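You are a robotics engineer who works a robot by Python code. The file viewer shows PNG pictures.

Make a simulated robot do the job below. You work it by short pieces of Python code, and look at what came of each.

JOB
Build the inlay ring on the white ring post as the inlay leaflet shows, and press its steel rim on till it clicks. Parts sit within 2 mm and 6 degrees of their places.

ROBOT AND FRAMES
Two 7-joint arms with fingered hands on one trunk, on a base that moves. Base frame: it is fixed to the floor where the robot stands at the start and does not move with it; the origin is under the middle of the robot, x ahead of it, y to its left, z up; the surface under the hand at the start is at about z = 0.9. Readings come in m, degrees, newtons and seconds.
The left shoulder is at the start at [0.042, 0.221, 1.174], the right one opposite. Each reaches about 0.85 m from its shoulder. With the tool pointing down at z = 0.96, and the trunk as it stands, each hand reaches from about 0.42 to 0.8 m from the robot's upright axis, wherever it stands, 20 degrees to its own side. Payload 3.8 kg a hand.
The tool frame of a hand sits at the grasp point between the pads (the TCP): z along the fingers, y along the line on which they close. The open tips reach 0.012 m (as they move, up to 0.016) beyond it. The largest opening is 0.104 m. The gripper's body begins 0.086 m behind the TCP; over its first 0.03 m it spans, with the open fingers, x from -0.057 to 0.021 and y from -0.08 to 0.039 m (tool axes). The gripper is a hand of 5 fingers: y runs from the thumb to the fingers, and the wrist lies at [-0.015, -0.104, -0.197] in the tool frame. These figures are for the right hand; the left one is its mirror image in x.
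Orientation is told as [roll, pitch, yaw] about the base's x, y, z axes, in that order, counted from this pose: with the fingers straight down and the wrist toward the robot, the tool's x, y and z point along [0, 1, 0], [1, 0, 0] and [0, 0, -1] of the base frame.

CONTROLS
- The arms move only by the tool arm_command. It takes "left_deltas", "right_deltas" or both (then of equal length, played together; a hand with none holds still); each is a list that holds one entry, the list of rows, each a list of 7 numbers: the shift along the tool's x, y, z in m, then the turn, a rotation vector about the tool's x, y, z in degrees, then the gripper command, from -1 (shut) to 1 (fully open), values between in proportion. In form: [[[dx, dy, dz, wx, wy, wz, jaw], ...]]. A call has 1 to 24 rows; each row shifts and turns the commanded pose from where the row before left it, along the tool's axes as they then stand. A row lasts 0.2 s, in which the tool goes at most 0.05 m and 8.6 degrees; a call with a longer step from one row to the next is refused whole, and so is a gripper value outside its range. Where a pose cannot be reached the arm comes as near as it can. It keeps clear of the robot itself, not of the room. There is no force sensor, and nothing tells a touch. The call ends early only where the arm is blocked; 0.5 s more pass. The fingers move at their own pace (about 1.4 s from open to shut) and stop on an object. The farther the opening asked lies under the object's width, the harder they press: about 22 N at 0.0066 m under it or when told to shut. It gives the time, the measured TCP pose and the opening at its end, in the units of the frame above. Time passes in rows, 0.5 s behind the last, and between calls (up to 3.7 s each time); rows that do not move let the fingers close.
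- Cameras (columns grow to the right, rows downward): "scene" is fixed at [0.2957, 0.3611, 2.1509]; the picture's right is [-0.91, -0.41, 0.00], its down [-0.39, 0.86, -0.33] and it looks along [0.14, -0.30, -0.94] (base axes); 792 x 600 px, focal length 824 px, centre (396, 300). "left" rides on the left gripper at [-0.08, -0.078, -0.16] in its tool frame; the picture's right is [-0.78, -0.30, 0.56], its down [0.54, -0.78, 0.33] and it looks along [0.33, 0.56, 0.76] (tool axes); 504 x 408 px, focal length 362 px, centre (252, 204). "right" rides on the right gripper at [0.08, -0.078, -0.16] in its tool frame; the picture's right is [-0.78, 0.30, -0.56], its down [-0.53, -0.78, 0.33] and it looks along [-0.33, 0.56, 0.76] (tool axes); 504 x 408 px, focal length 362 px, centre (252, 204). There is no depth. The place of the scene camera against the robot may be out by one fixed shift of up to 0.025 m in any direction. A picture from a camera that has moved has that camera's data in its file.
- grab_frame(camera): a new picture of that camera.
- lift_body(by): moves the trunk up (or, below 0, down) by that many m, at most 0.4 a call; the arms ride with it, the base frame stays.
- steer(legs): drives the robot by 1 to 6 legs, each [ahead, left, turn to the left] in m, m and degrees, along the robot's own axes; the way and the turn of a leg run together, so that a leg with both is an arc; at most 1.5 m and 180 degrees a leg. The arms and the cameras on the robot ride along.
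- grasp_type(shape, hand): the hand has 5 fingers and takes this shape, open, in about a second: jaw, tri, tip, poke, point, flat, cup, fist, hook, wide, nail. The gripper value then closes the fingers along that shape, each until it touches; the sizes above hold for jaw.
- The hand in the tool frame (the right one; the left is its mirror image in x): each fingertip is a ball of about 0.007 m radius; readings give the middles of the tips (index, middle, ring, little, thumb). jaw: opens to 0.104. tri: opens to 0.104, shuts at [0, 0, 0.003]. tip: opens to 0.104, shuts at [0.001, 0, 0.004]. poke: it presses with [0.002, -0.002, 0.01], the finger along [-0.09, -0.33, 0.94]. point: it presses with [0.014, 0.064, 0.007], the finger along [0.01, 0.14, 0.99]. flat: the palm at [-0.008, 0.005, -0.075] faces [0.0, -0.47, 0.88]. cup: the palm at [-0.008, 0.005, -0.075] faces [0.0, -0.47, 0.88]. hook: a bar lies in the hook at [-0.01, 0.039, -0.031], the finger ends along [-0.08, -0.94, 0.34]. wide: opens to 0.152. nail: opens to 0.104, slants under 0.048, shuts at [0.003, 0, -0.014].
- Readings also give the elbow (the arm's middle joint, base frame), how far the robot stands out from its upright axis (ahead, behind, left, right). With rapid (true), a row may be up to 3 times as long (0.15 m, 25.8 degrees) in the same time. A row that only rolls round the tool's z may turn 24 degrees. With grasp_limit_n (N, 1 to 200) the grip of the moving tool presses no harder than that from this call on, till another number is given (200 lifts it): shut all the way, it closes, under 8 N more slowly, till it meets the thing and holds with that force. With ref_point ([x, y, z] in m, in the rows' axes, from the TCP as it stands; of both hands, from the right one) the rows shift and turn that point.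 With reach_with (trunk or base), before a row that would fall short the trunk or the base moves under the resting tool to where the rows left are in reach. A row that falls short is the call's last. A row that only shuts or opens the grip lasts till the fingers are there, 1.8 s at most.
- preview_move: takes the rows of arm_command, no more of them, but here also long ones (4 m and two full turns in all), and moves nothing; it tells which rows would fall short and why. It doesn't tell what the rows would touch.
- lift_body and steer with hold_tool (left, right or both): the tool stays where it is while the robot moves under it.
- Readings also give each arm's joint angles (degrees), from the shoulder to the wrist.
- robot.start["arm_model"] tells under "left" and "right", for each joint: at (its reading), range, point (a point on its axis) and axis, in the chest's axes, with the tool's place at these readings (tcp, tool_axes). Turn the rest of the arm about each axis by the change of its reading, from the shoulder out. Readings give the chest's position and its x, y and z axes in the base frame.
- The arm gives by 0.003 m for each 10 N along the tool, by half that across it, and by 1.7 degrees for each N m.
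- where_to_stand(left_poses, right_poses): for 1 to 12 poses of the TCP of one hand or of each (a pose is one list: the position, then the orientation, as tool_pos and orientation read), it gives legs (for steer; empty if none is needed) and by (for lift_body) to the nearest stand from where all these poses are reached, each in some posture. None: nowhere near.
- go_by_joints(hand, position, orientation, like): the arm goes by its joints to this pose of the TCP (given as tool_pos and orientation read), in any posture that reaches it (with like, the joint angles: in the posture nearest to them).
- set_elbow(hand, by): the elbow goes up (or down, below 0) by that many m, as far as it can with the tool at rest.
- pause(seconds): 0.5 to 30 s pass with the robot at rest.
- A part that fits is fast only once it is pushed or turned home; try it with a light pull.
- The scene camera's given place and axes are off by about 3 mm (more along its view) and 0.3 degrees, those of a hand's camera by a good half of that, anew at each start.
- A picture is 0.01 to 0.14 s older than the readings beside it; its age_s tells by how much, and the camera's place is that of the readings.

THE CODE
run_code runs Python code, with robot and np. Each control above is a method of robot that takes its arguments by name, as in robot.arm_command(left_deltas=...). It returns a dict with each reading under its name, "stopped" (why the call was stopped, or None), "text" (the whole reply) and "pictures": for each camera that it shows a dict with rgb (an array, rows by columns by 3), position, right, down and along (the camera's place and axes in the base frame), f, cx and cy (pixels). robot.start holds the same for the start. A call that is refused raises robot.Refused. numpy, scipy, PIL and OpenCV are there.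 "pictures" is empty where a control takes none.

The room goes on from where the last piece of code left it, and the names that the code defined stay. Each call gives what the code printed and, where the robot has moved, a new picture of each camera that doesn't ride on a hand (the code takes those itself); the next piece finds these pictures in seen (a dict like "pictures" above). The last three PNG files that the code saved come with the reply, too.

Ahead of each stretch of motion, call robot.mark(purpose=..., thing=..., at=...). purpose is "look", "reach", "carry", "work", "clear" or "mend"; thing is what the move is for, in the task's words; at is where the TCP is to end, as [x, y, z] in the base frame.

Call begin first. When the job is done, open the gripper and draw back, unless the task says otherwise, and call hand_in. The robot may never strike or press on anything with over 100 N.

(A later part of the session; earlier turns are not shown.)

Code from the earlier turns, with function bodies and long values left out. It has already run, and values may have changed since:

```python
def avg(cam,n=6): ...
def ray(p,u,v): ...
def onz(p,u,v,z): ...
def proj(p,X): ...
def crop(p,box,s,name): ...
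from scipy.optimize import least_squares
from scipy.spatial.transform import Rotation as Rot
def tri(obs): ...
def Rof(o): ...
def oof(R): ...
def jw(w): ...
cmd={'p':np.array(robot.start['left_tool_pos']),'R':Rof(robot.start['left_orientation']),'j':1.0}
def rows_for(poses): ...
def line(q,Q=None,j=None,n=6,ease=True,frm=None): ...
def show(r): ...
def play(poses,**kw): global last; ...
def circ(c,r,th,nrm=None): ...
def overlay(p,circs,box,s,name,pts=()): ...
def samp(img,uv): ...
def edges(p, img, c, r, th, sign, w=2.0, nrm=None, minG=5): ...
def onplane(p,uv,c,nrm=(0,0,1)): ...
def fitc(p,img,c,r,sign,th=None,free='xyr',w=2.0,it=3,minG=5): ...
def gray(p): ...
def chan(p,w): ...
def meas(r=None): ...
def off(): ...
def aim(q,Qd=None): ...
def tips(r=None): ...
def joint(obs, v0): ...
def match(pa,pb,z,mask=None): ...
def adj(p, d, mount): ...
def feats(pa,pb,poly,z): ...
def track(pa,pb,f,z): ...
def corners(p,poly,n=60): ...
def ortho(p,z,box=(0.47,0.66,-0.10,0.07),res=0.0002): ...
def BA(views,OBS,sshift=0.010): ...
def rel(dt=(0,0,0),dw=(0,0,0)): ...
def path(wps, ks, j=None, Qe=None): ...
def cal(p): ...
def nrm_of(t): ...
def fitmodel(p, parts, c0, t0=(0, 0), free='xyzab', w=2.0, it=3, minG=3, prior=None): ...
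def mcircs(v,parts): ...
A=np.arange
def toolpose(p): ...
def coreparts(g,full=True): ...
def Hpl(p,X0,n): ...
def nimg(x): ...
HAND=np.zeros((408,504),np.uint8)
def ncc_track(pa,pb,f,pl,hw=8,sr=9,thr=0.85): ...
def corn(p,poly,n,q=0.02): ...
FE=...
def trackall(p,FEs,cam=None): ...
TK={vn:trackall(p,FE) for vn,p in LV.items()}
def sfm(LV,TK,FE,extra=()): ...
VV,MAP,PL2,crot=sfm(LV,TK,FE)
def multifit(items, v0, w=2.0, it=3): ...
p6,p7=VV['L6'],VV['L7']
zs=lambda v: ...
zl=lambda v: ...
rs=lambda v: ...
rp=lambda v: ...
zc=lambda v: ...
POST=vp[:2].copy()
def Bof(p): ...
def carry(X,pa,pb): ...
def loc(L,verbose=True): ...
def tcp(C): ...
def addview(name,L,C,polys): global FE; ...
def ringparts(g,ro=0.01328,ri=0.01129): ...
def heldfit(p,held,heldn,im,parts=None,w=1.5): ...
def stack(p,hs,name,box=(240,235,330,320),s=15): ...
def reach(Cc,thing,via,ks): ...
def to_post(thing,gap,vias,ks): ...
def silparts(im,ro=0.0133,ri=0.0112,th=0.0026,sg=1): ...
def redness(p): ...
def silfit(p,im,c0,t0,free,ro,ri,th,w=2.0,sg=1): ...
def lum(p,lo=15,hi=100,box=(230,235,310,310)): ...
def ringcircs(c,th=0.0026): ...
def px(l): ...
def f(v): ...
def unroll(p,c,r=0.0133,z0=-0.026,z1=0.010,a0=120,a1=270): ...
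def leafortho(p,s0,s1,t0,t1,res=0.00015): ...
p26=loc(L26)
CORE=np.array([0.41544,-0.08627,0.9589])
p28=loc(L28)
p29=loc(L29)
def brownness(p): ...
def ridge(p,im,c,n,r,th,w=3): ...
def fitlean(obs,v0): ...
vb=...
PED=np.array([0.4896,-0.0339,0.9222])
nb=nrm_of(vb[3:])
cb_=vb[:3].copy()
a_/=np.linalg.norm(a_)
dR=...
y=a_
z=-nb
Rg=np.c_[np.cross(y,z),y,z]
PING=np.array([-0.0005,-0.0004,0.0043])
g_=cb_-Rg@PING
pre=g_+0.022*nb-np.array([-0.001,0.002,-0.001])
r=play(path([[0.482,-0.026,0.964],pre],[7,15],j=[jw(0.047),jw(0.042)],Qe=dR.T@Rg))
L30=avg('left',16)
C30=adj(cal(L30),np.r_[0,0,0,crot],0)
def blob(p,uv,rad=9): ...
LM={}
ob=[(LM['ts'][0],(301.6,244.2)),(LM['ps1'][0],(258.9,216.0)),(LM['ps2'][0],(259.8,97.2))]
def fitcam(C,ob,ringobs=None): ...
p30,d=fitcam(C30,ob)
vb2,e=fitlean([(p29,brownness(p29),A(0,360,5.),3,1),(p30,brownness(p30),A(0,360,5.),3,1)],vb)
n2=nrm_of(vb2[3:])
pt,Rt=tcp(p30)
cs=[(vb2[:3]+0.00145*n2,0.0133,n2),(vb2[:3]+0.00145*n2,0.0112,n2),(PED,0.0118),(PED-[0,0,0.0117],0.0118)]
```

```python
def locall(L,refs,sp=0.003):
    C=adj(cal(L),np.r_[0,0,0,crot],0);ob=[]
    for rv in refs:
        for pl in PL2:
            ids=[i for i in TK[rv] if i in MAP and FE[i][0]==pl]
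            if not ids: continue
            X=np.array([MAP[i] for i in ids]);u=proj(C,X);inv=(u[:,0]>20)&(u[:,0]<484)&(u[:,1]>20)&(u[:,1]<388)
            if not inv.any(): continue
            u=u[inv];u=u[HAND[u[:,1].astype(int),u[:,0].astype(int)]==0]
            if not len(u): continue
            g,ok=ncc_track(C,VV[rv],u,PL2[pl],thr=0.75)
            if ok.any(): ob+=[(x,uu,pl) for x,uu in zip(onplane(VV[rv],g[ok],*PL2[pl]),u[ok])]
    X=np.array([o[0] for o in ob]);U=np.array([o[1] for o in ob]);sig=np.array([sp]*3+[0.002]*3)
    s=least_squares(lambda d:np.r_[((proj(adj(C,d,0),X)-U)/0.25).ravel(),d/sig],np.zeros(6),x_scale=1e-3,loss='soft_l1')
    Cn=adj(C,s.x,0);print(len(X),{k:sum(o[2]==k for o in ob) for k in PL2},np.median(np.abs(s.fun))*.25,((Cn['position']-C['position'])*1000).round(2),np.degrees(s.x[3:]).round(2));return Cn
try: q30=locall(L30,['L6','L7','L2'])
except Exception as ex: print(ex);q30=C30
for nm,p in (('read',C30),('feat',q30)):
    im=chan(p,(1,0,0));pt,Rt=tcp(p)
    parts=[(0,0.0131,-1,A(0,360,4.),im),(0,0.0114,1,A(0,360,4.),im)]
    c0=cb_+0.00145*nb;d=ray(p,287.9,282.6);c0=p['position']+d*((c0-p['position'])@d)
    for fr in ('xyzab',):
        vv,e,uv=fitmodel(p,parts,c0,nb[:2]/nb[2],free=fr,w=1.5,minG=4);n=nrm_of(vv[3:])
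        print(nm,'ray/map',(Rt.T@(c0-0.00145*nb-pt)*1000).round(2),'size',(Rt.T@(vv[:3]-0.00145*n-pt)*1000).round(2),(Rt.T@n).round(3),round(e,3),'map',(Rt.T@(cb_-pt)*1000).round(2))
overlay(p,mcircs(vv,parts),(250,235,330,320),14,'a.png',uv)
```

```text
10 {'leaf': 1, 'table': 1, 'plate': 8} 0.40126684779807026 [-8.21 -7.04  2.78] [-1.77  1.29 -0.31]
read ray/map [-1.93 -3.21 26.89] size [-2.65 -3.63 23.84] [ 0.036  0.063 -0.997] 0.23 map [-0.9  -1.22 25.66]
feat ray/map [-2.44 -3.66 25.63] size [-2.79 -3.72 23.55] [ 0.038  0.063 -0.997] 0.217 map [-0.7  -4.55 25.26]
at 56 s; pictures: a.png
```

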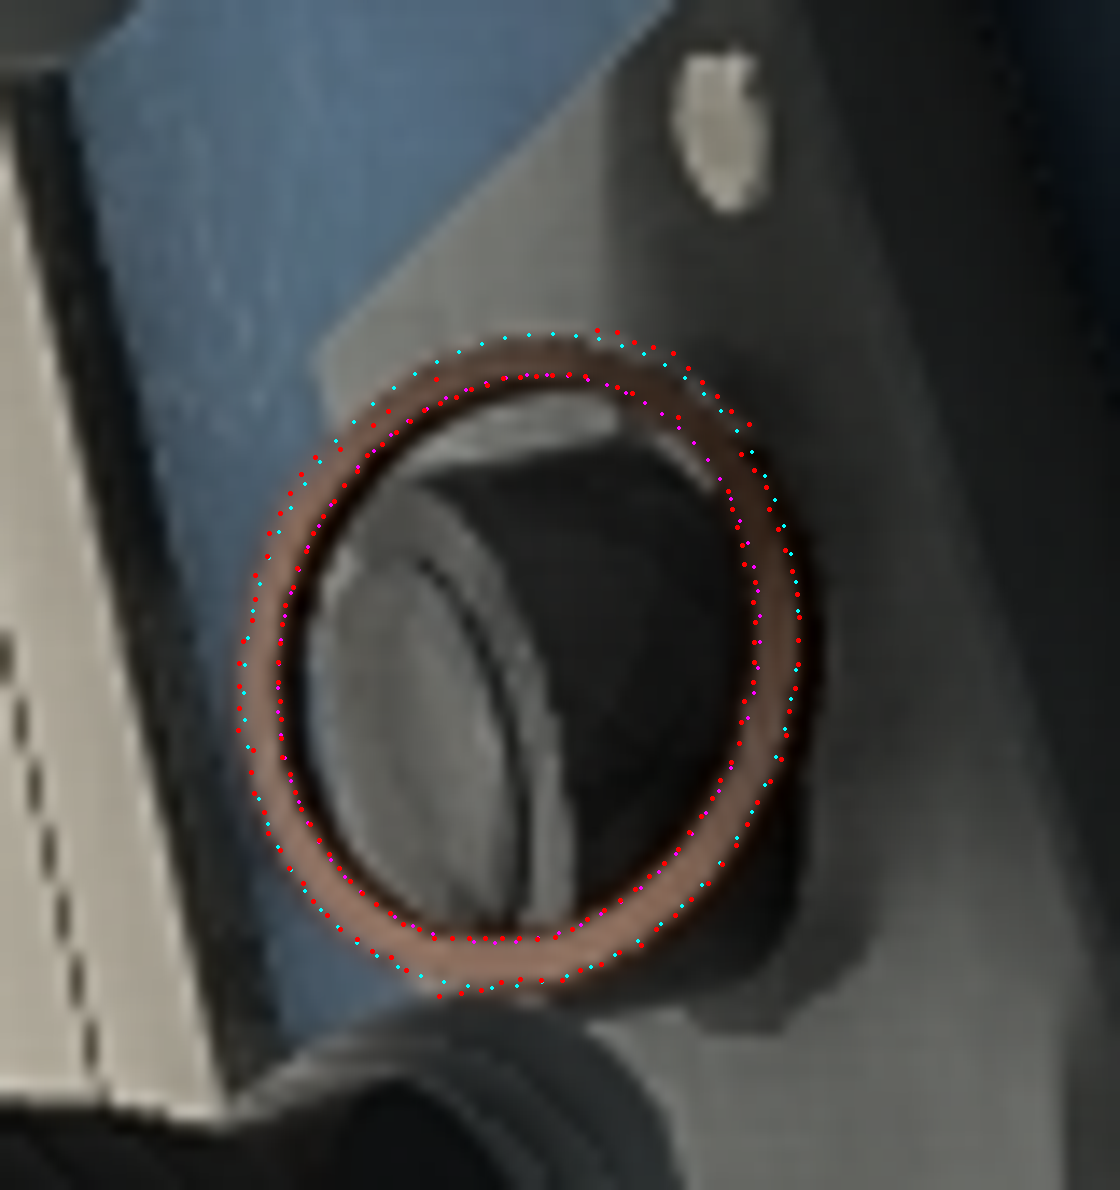

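```python
def jointring(views_,v0,ro=0.01305,ri=0.01145):
    v=np.r_[v0,np.zeros(3*len(views_))]
    for k in range(4):
        n=nrm_of(v[3:5]);U=[]
        for i,(p,sp,w) in enumerate(views_):
            q=dict(p,position=p['position']+v[5+3*i:8+3*i]);im=chan(p,(1,0,-0.3))
            U.append([edges(q,im,v[:3],r_,np.radians(A(0,360,4.)),sg,w if k==0 else 1.1,n,3) for r_,sg in ((ro,-1),(ri,1))])
        def f(u):
            n=nrm_of(u[3:5]);o=[]
            for i,(p,sp,w) in enumerate(views_):
                q=dict(p,position=p['position']+u[5+3*i:8+3*i])
                for uv,r_ in zip(U[i],(ro,ri)): o.append((np.linalg.norm(onplane(q,uv,u[:3],n)-u[:3],axis=1)-r_)/0.0004)
                o.append(u[5+3*i:8+3*i]/sp)
            return np.concatenate(o)
        s=least_squares(f,v,x_scale=[1e-3]*3+[.05]*2+[1e-3]*(len(v)-5),loss='soft_l1',f_scale=.5);v=s.x
    return v,U
pt,Rt=tcp(C30);C30b=dict(C30,position=C30['position']+Rt@np.array([0.0013,0.0024,0.0003]))
vj,U=jointring([(p29,0.0002,1.5),(C30b,0.0015,1.5)],np.r_[cb_+0.00145*nb,nb[:2]/nb[2]])
n3=nrm_of(vj[3:5]);print(vj[:3].round(5),n3.round(3),(vj[5:]*1000).round(2))
p30=dict(C30b,position=C30b['position']+vj[8:11]);pt,Rt=tcp(p30);cm=vj[:3]-0.00145*n3
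print('mid',cm.round(5),'in tool',(Rt.T@(cm-pt)*1000).round(2),(Rt.T@n3).round(3))
cs=[(vj[:3],0.01305,n3),(vj[:3],0.01145,n3),(PED,0.0118)]
overlay(p29,cs,(255,240,330,320),12,'a.png');overlay(p30,cs,(250,235,330,320),12,'b.png')
```

```text
[ 0.48274 -0.02845  0.92228] [-0.494  0.409  0.767] [ 0.01 -0.01 -0.01 -0.4   1.18  0.81]
mid [ 0.48345 -0.02904  0.92117] in tool [-1.52 -2.75 26.24] [ 0.021  0.044 -0.999]
at 56 s; pictures: a.png, b.png
```

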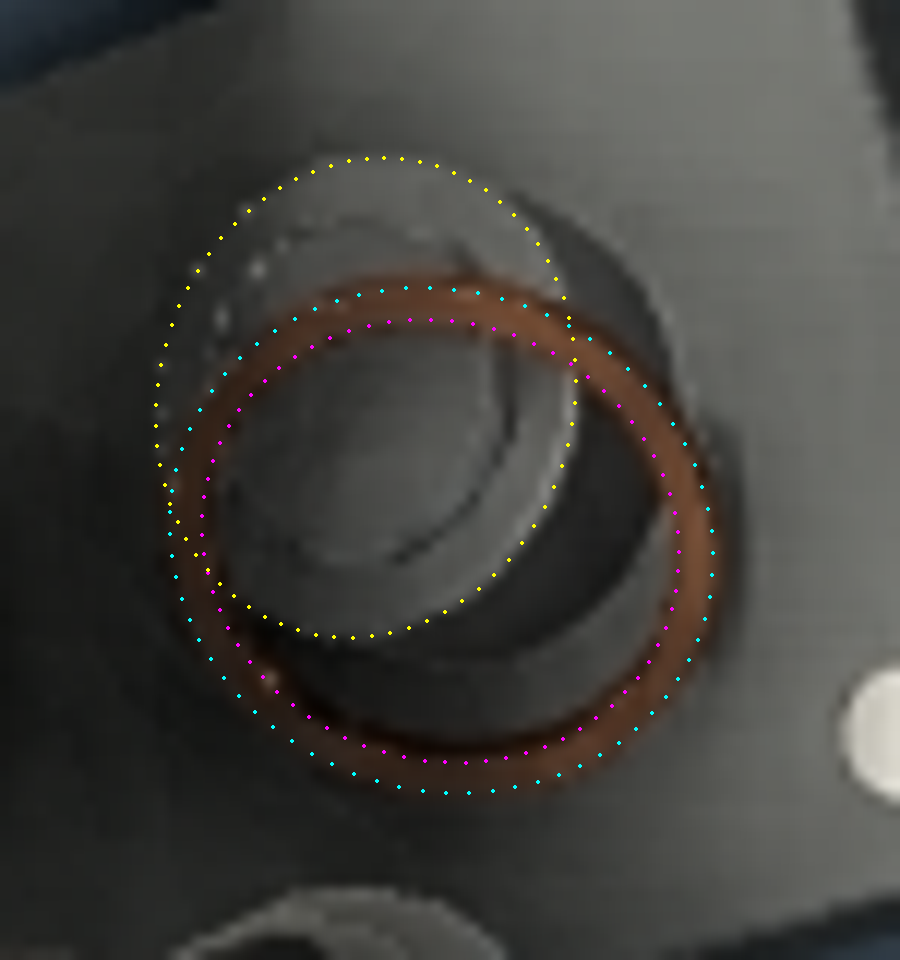

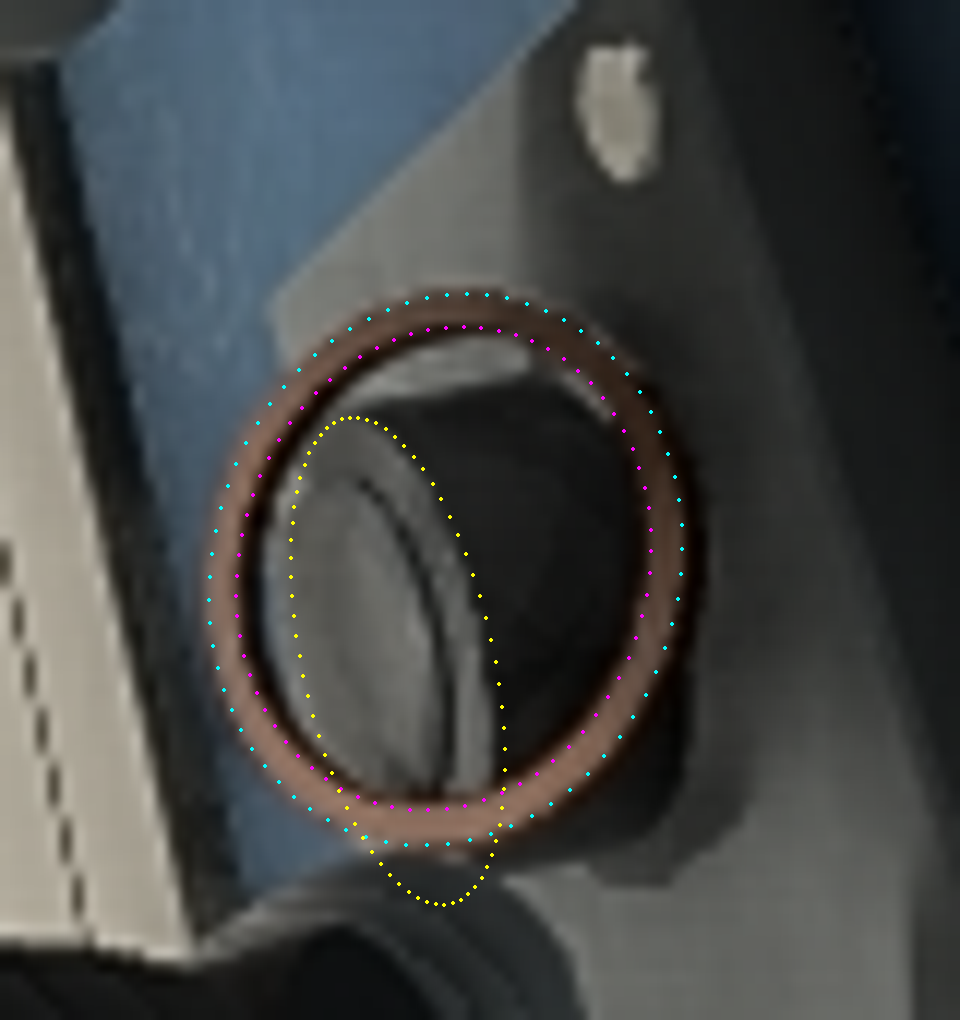

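```python
Rn=cmd['R']@Rot.from_rotvec([1.7,-1.5,0],degrees=True).as_matrix()
ringp=cmd['p']+cmd['R']@np.array([-0.0021,-0.0032,0.0249])
q=ringp-Rn@np.array([-0.0005,-0.0004,0.0044])
r=play(path([q+Rn@[0,0,-0.011],q],[2,5],j=[jw(0.039),jw(0.038)],Qe=Rn))
L31=avg('left',16);C31=adj(cal(L31),np.r_[0,0,0,crot],0);pt,Rt=tcp(C31)
im=chan(C31,(1,0,-0.3));parts=[(0,0.01308,-1,A(0,360,4.),im),(0,0.01146,1,A(0,360,4.),im)]
n0=-Rt[:,2]
vv,e,uv=fitmodel(C31,parts,pt+Rt@[-0.0005,-0.0004,0.003],n0[:2]/n0[2],w=2.5,minG=4,it=5);n=nrm_of(vv[3:])
print('mid in tool',(Rt.T@(vv[:3]-0.00145*n-pt)*1000).round(2),(Rt.T@n).round(3),round(e,3),tips()[0],'map',(Rt.T@(cm-pt)*1000).round(2))
overlay(C31,mcircs(vv,parts),(215,215,335,335),11,'a.png')
```

```text
stopped None t 57.6 pos [0.4826, -0.0255, 0.9233] ori [39.4, 1.1, -132.6] w 0.0381 | cmd [ 0.483  -0.0262  0.9254] [  39.58    1.3  -132.26]
mid in tool [-2.69 -1.52  0.84] [ 0.075  0.028 -0.997] 0.268 [[-0.0001  0.0283  0.0036]
 [ 0.0002 -0.0282  0.0025]] map [1.05 2.55 5.18]
at 58 s; pictures: scene, a.png
```

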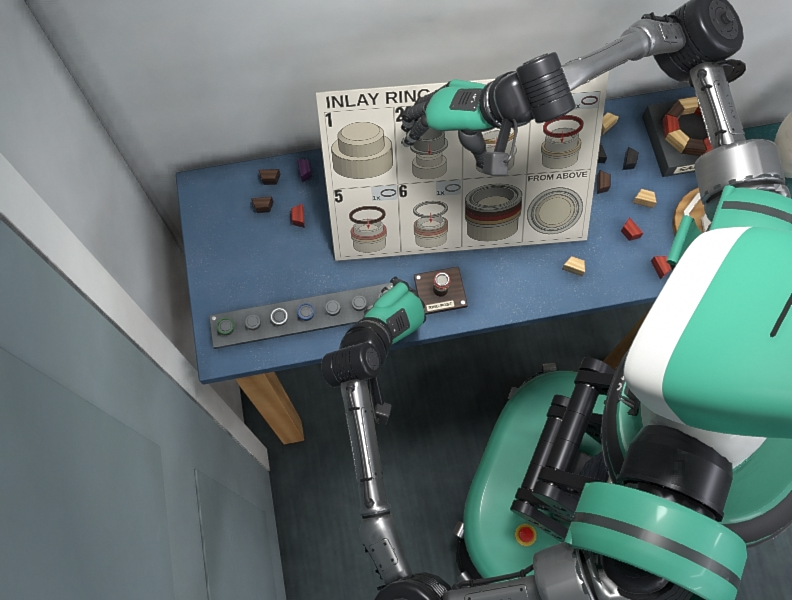

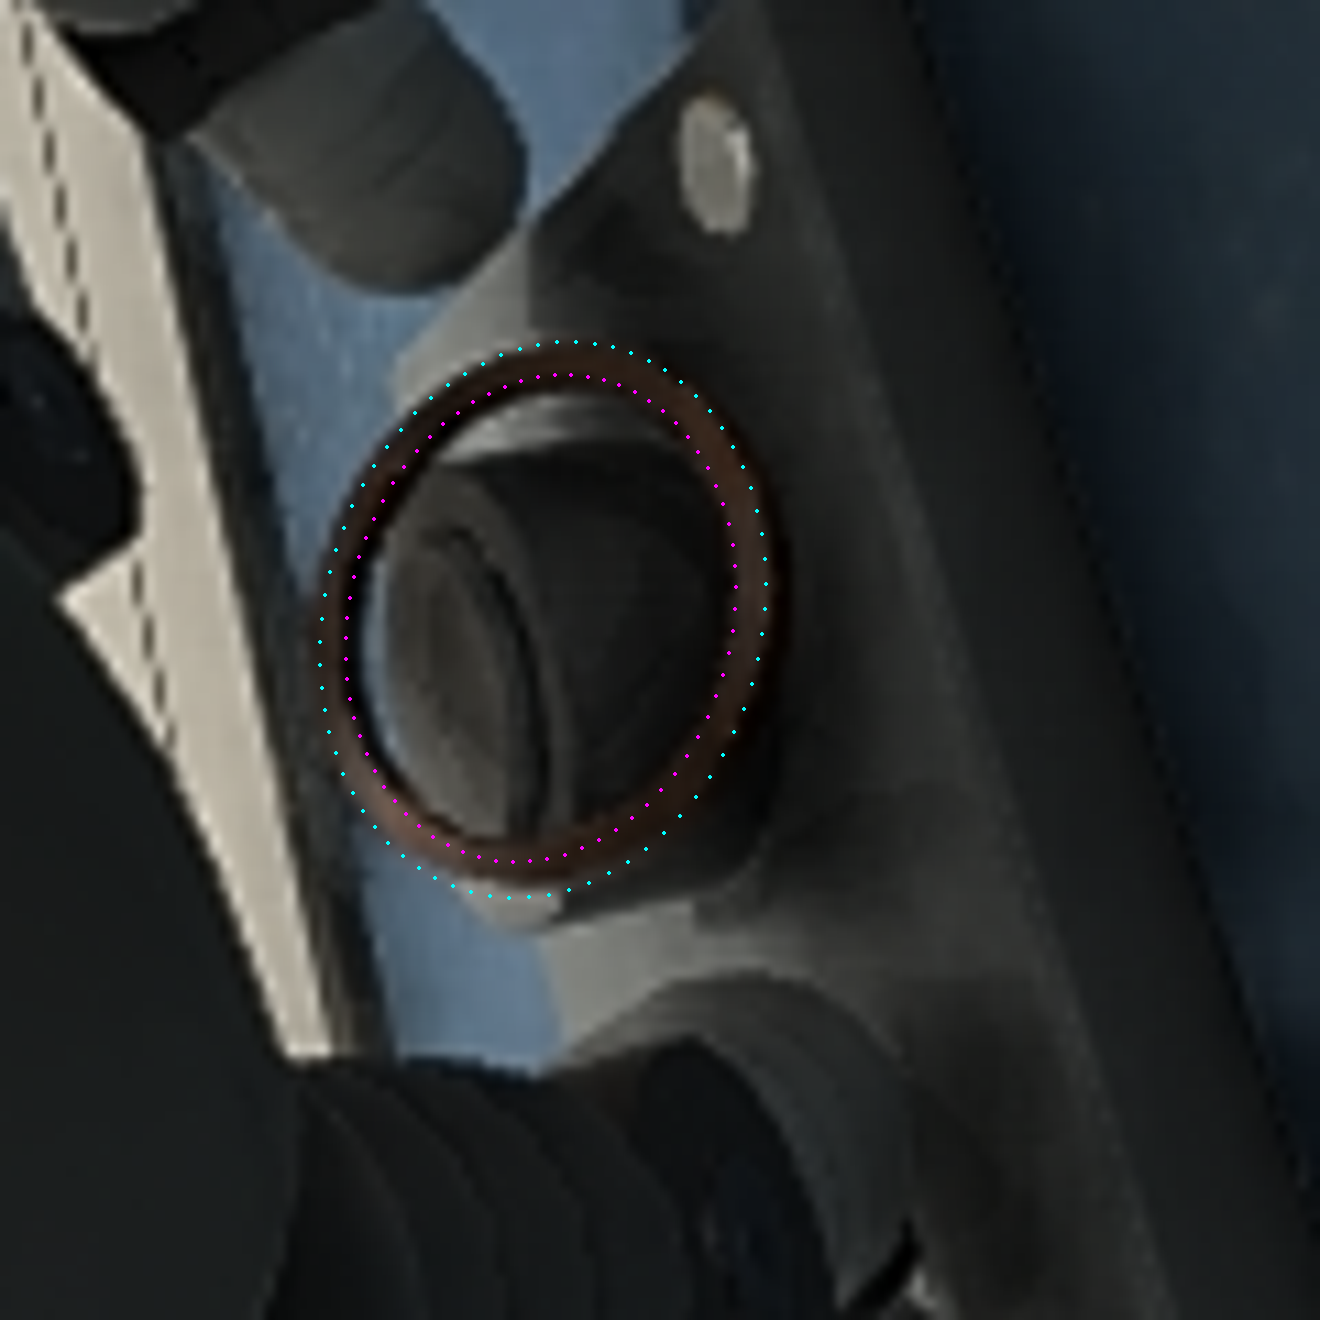

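```python
L31=avg('left',30);C31=adj(cal(L31),np.r_[0,0,0,crot],0)
REDP=np.array([0.5247,-0.0095,0.9222])
cs=[(PED,0.0118),(PED-[0,0,0.012],0.0118),(REDP,0.0118),(REDP-[0,0,0.012],0.0118),([*POST,0.9365],0.01214),([*POST,0.9105],0.012),(CORE,0.0104)]
overlay(lum(C31,5,140),cs,(225,230,350,400),8,'a.png');overlay(lum(C31,5,160),cs,(150,70,310,220),8,'b.png')
crop(lum(C31,5,120),(235,240,295,305),20,'c.png')
```

```text
at 58 s; pictures: a.png, b.png, c.png
```

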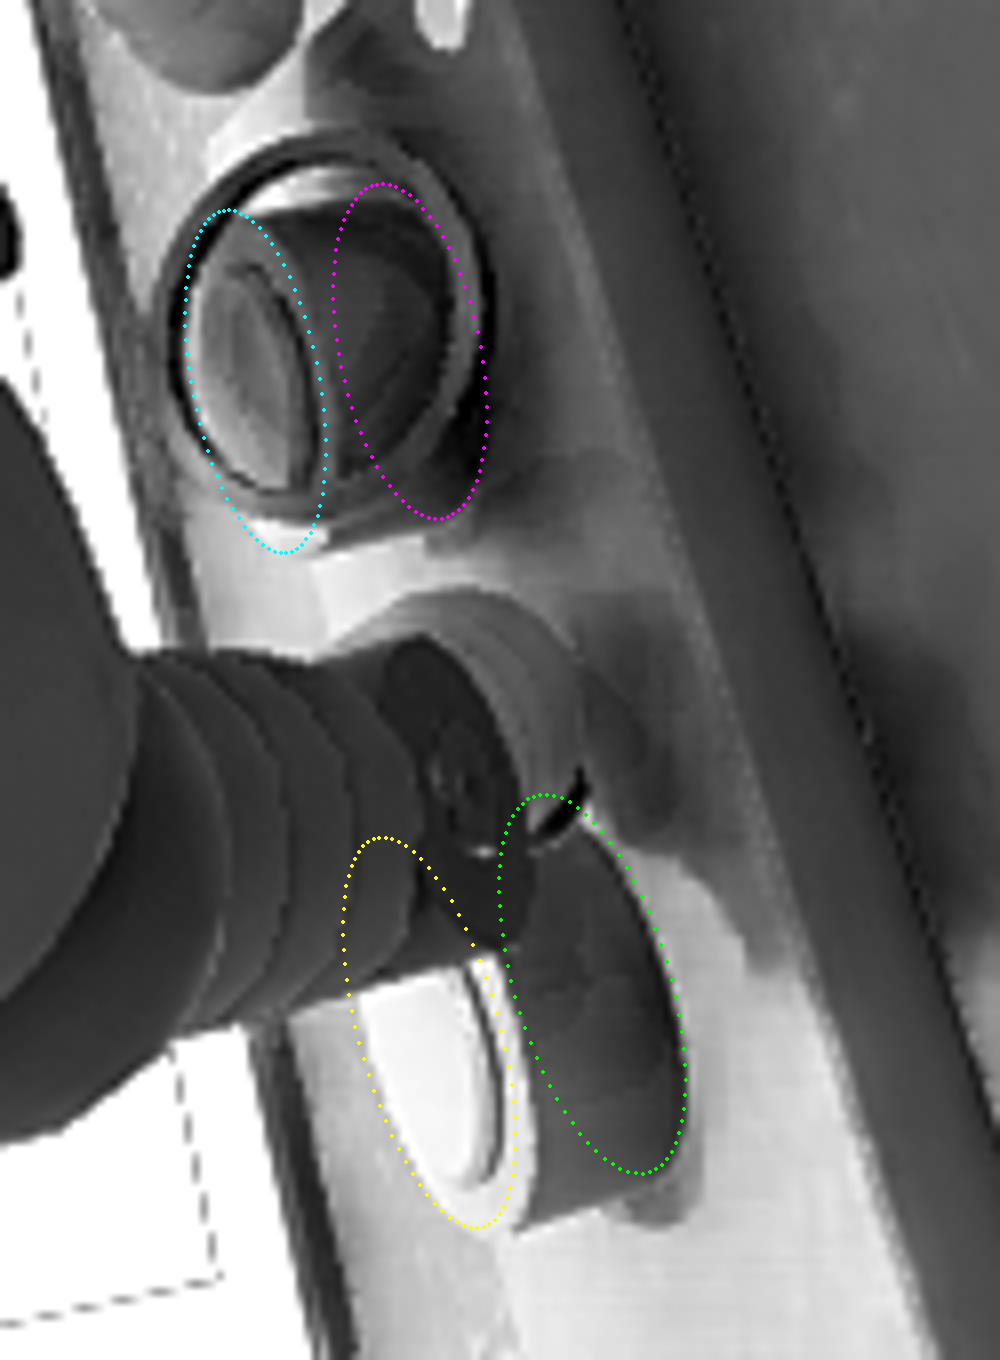

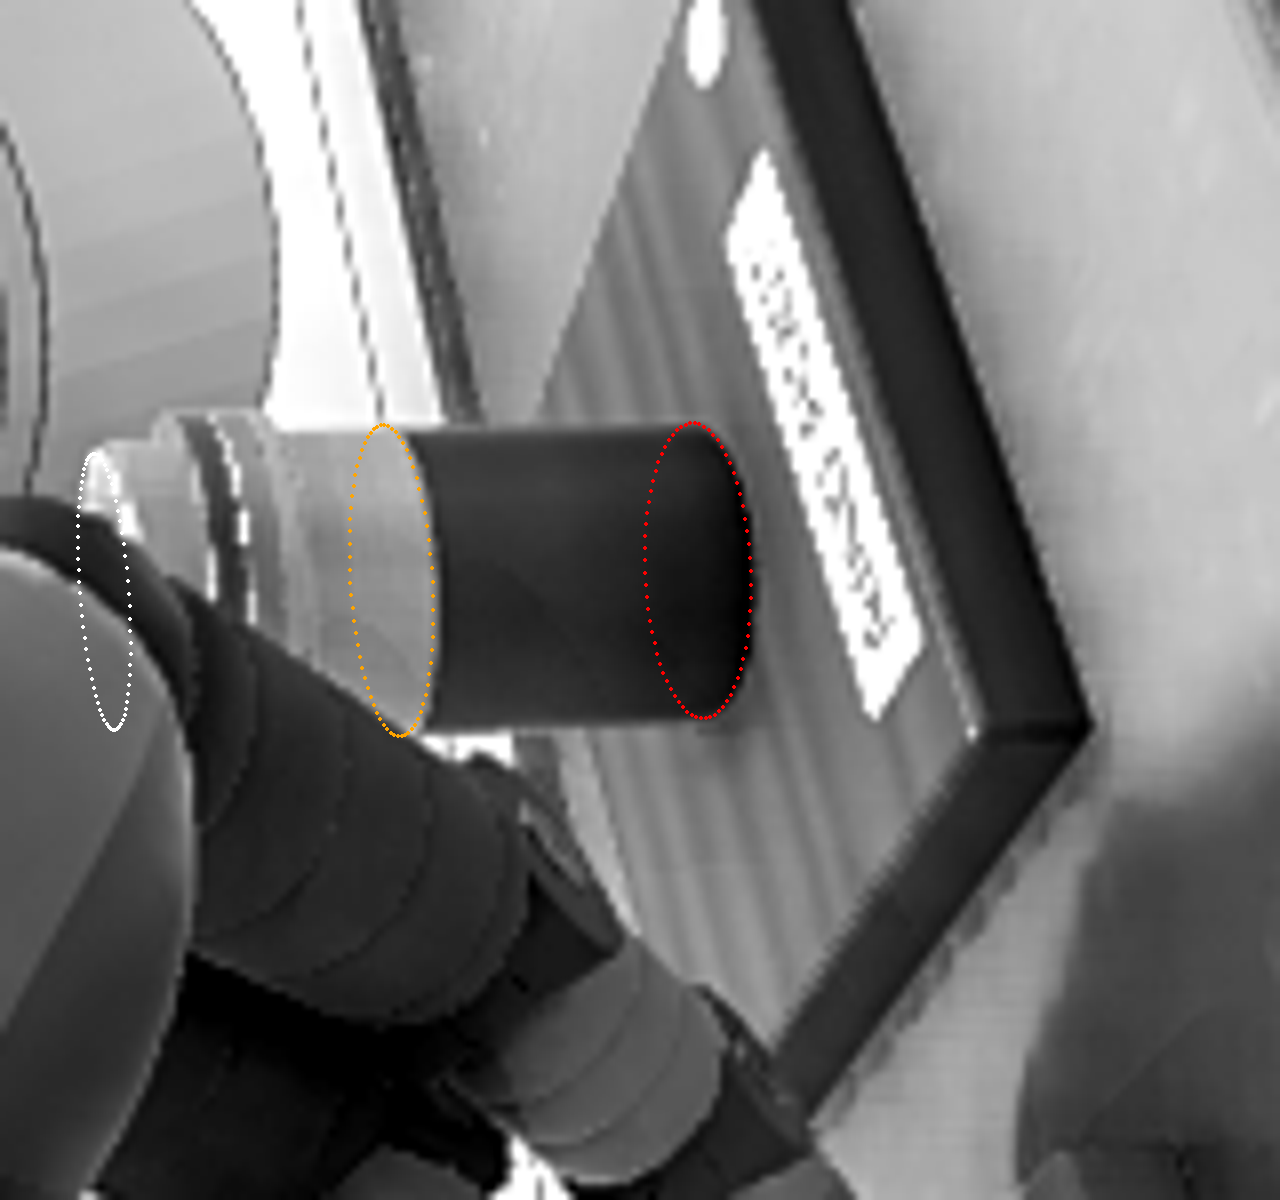

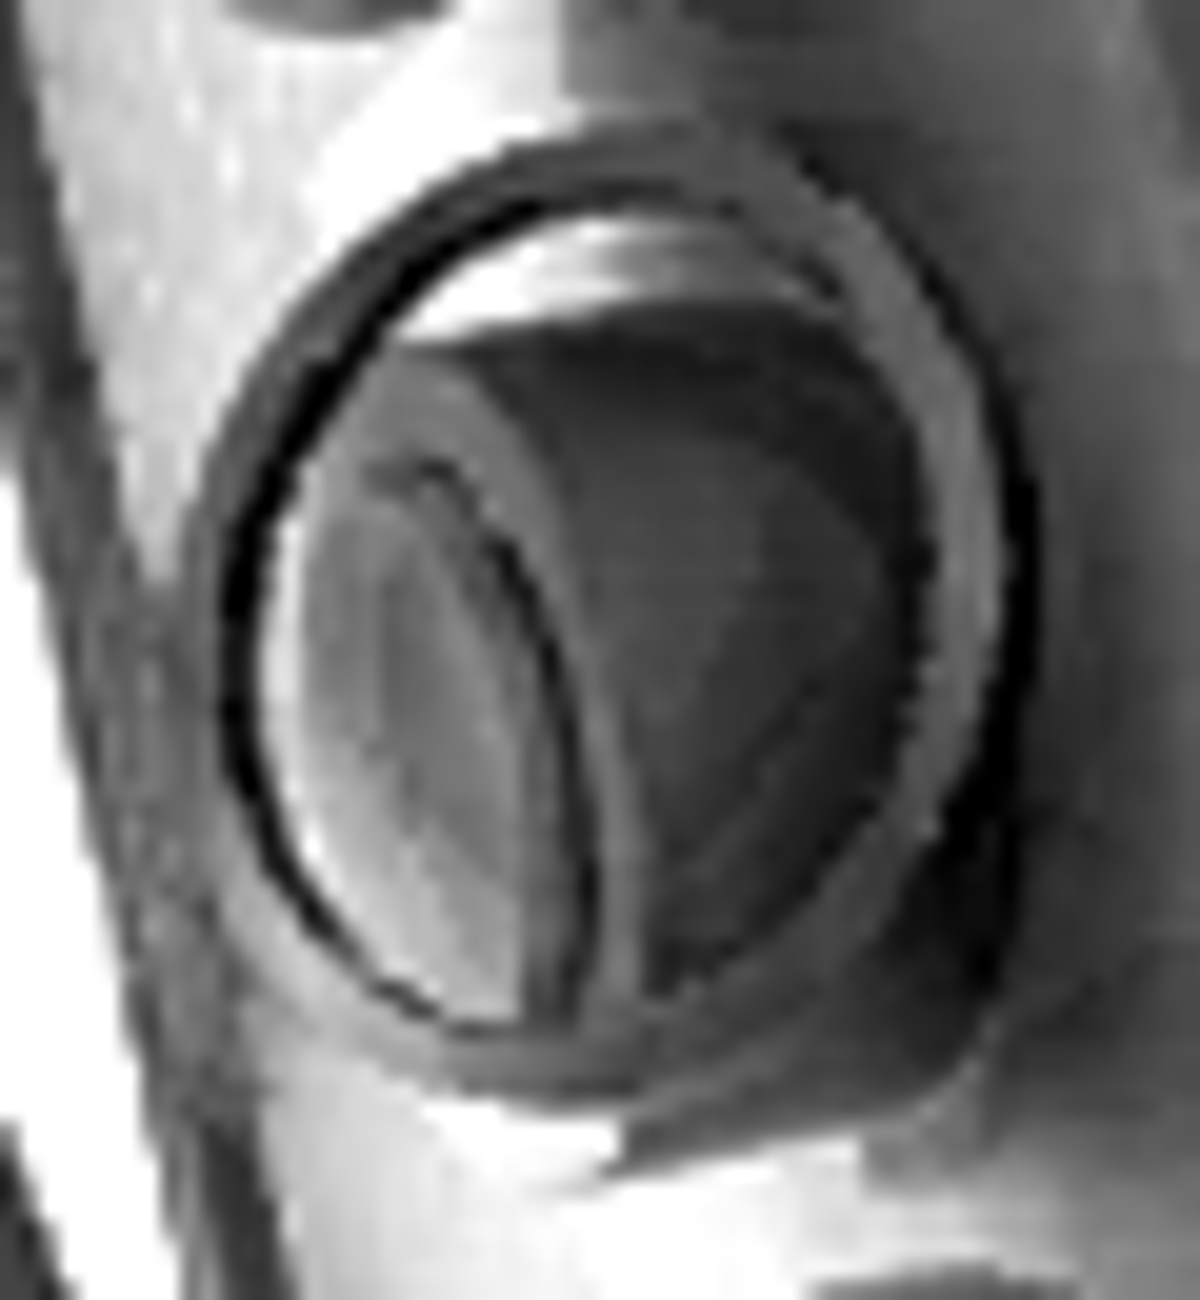

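```python
o_=np.array([(690,122),(560,130),(450,175),(340,260),(240,390),(180,540),(165,680),(190,830),(260,970),(380,1060),(530,1100),(700,1075),(830,975),(930,830),(990,660),(1000,540),(965,370),(890,250),(800,165)])/20+[235,240]
i_=np.array([(640,183),(520,203),(420,260),(320,370),(245,510),(220,660),(240,810),(310,935),(420,1020),(520,1040),(660,1005),(780,930),(870,810),(922,660),(930,540),(900,390),(830,280),(740,205)])/20+[235,240]
pt,Rt=tcp(C31);ctop=cm+0.00145*n3;dmap=np.linalg.norm(ctop-C31['position'])
for sp in (1,0.0005):
    def f(u):
        n=nrm_of(u[3:]);return np.r_[(np.linalg.norm(onplane(C31,o_,u[:3],n)-u[:3],axis=1)-0.01308)/0.00025,(np.linalg.norm(onplane(C31,i_,u[:3],n)-u[:3],axis=1)-0.01146)/0.00025,(np.linalg.norm(u[:3]-C31['position'])-dmap+0.0008)/sp]
    s=least_squares(f,np.r_[ctop,n3[:2]/n3[2]],x_scale=[1e-3]*3+[.05]*2);n=nrm_of(s.x[3:])
    print('mid in tool',(Rt.T@(s.x[:3]-0.00145*n-pt)*1000).round(2),(Rt.T@n).round(3),s.cost)
```

```text
mid in tool [-0.61  0.8   4.91] [ 0.009  0.022 -1.   ] 6.83212646798704
mid in tool [-0.34  1.06  5.45] [ 0.005  0.018 -1.   ] 7.031601986223176
at 58 s; pictures: none, as the robot has not moved
```

```python
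q=rel((-0.0001,0.0012,0.0007))
r=play([(q,cmd['R'],cmd['j']),(q,cmd['R'],-1.0)],grasp_limit_n=5)
L32=avg('left',24);C32=adj(cal(L32),np.r_[0,0,0,crot],0);pt,Rt=tcp(C32);print(tips()[0])
n=-Rt[:,2];c=pt+Rt@[-0.0004,-0.0004,0.0029]
overlay(lum(C32,5,120),[(c,0.01308,n),(c,0.01146,n)],(230,235,300,310),16,'a.png');crop(L32,(215,215,335,335),11,'b.png')
```

```text
stopped None t 60.3 pos [0.4815, -0.0248, 0.9217] ori [39.4, 1.1, -132.4] w 0.0171 | cmd [ 0.4825 -0.0273  0.9247] [  39.58    1.3  -132.26]
[[-0.0015  0.0139  0.0031]
 [-0.0014 -0.01    0.0029]]
at 60 s; pictures: scene, a.png, b.png
```

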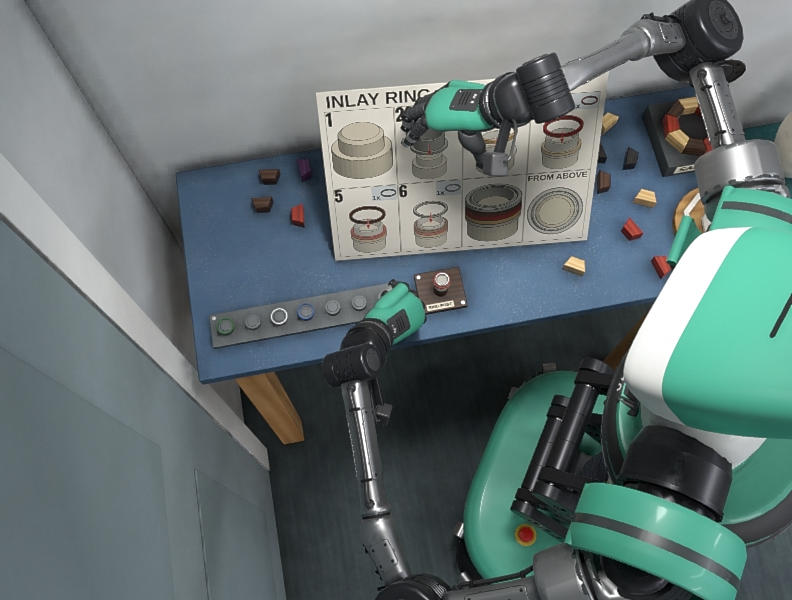

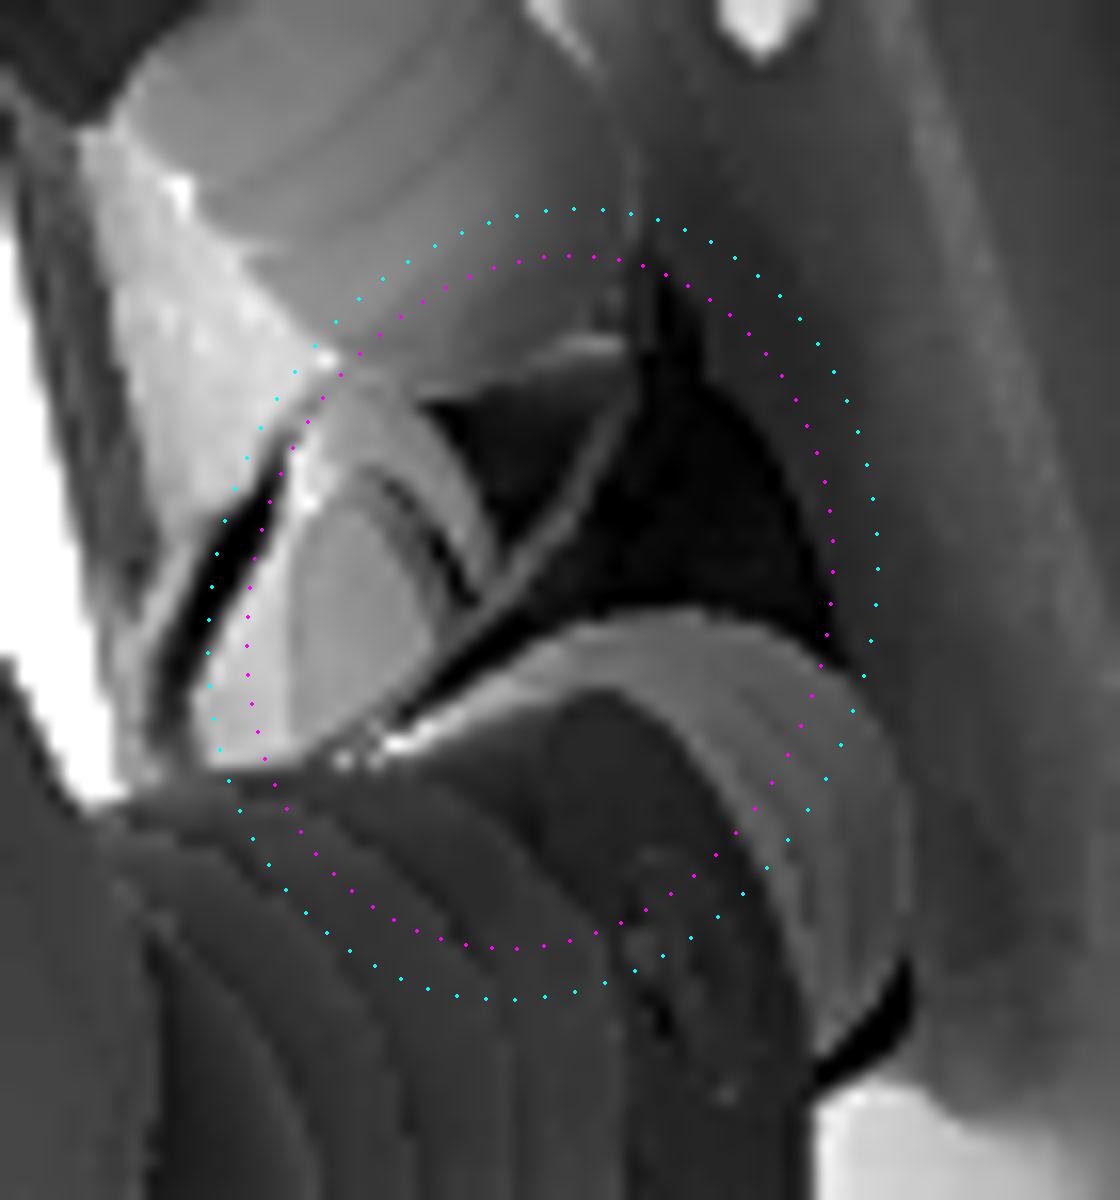

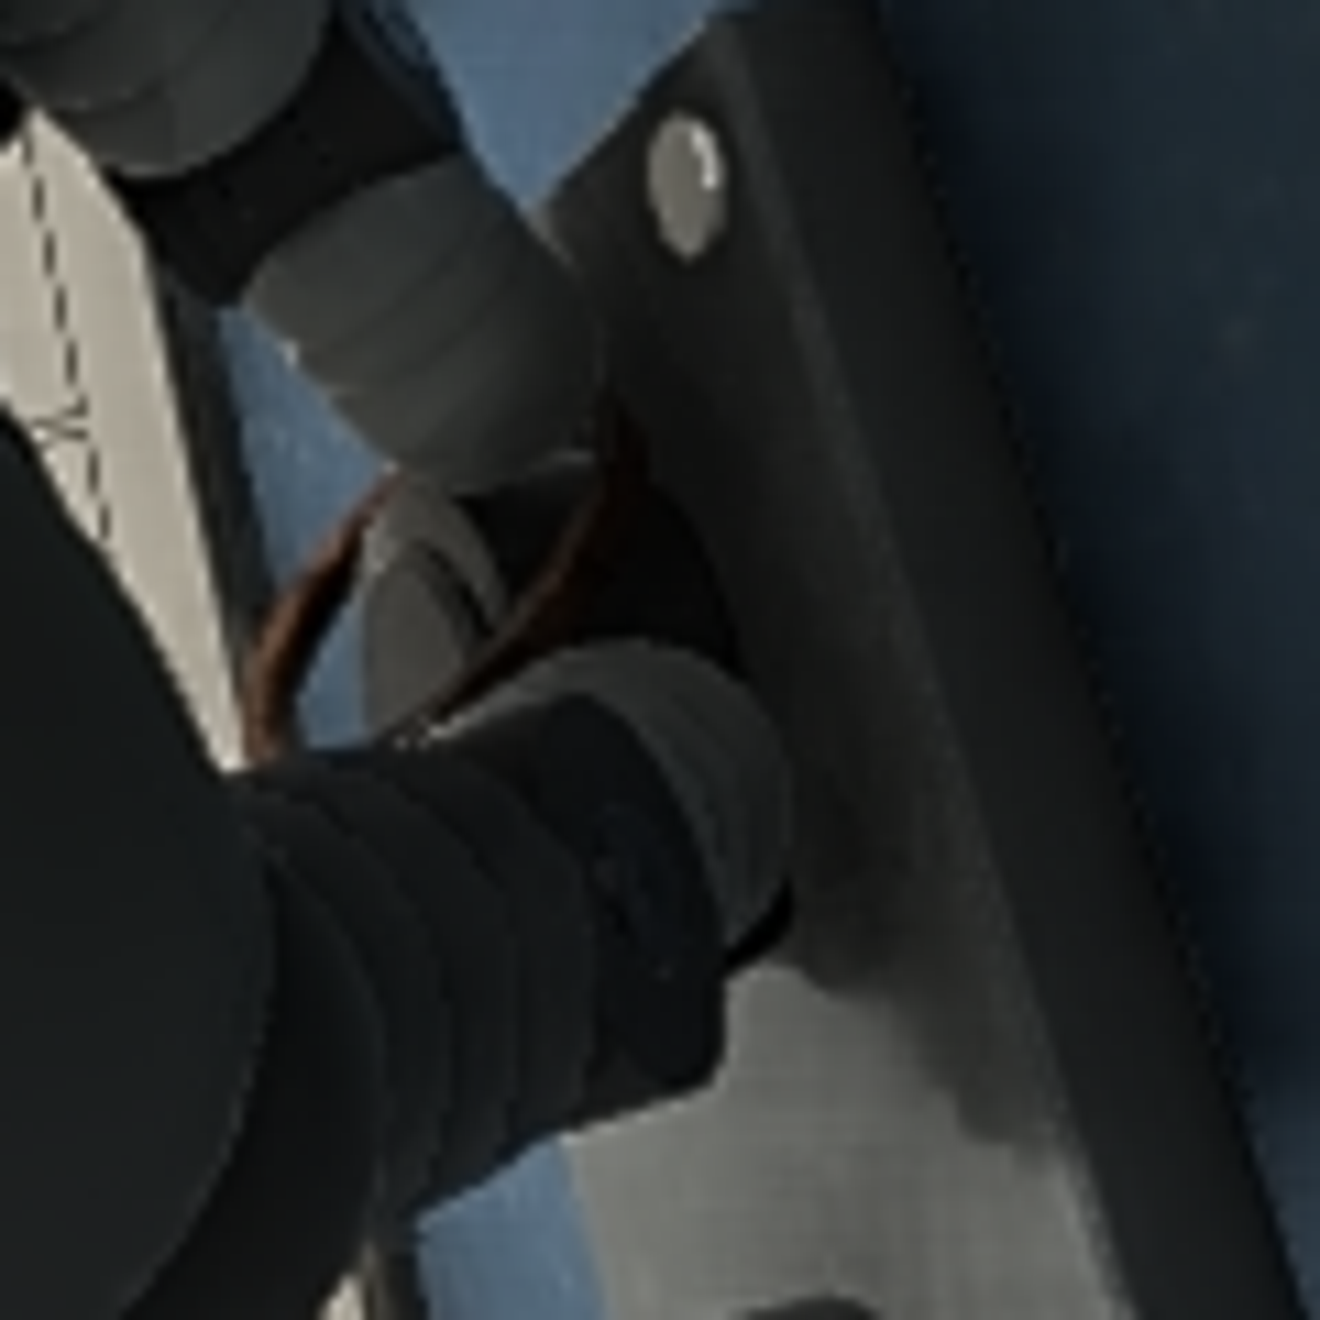

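```python
S3=avg('scene',12);crop(S3,(360,270,420,325),20,'a.png')
crop(lum(C32,3,90),(225,225,310,320),14,'b.png')
x=C32['rgb'].astype(float);q=dict(C32,rgb=(255*(x/130).clip(0,1)**0.6).astype(np.uint8));crop(q,(225,225,310,320),14,'c.png')
R3=avg('right',12);crop(R3,(0,170,80,300),9,'d.png')
```

```text
at 60 s; pictures: b.png, c.png, d.png
```

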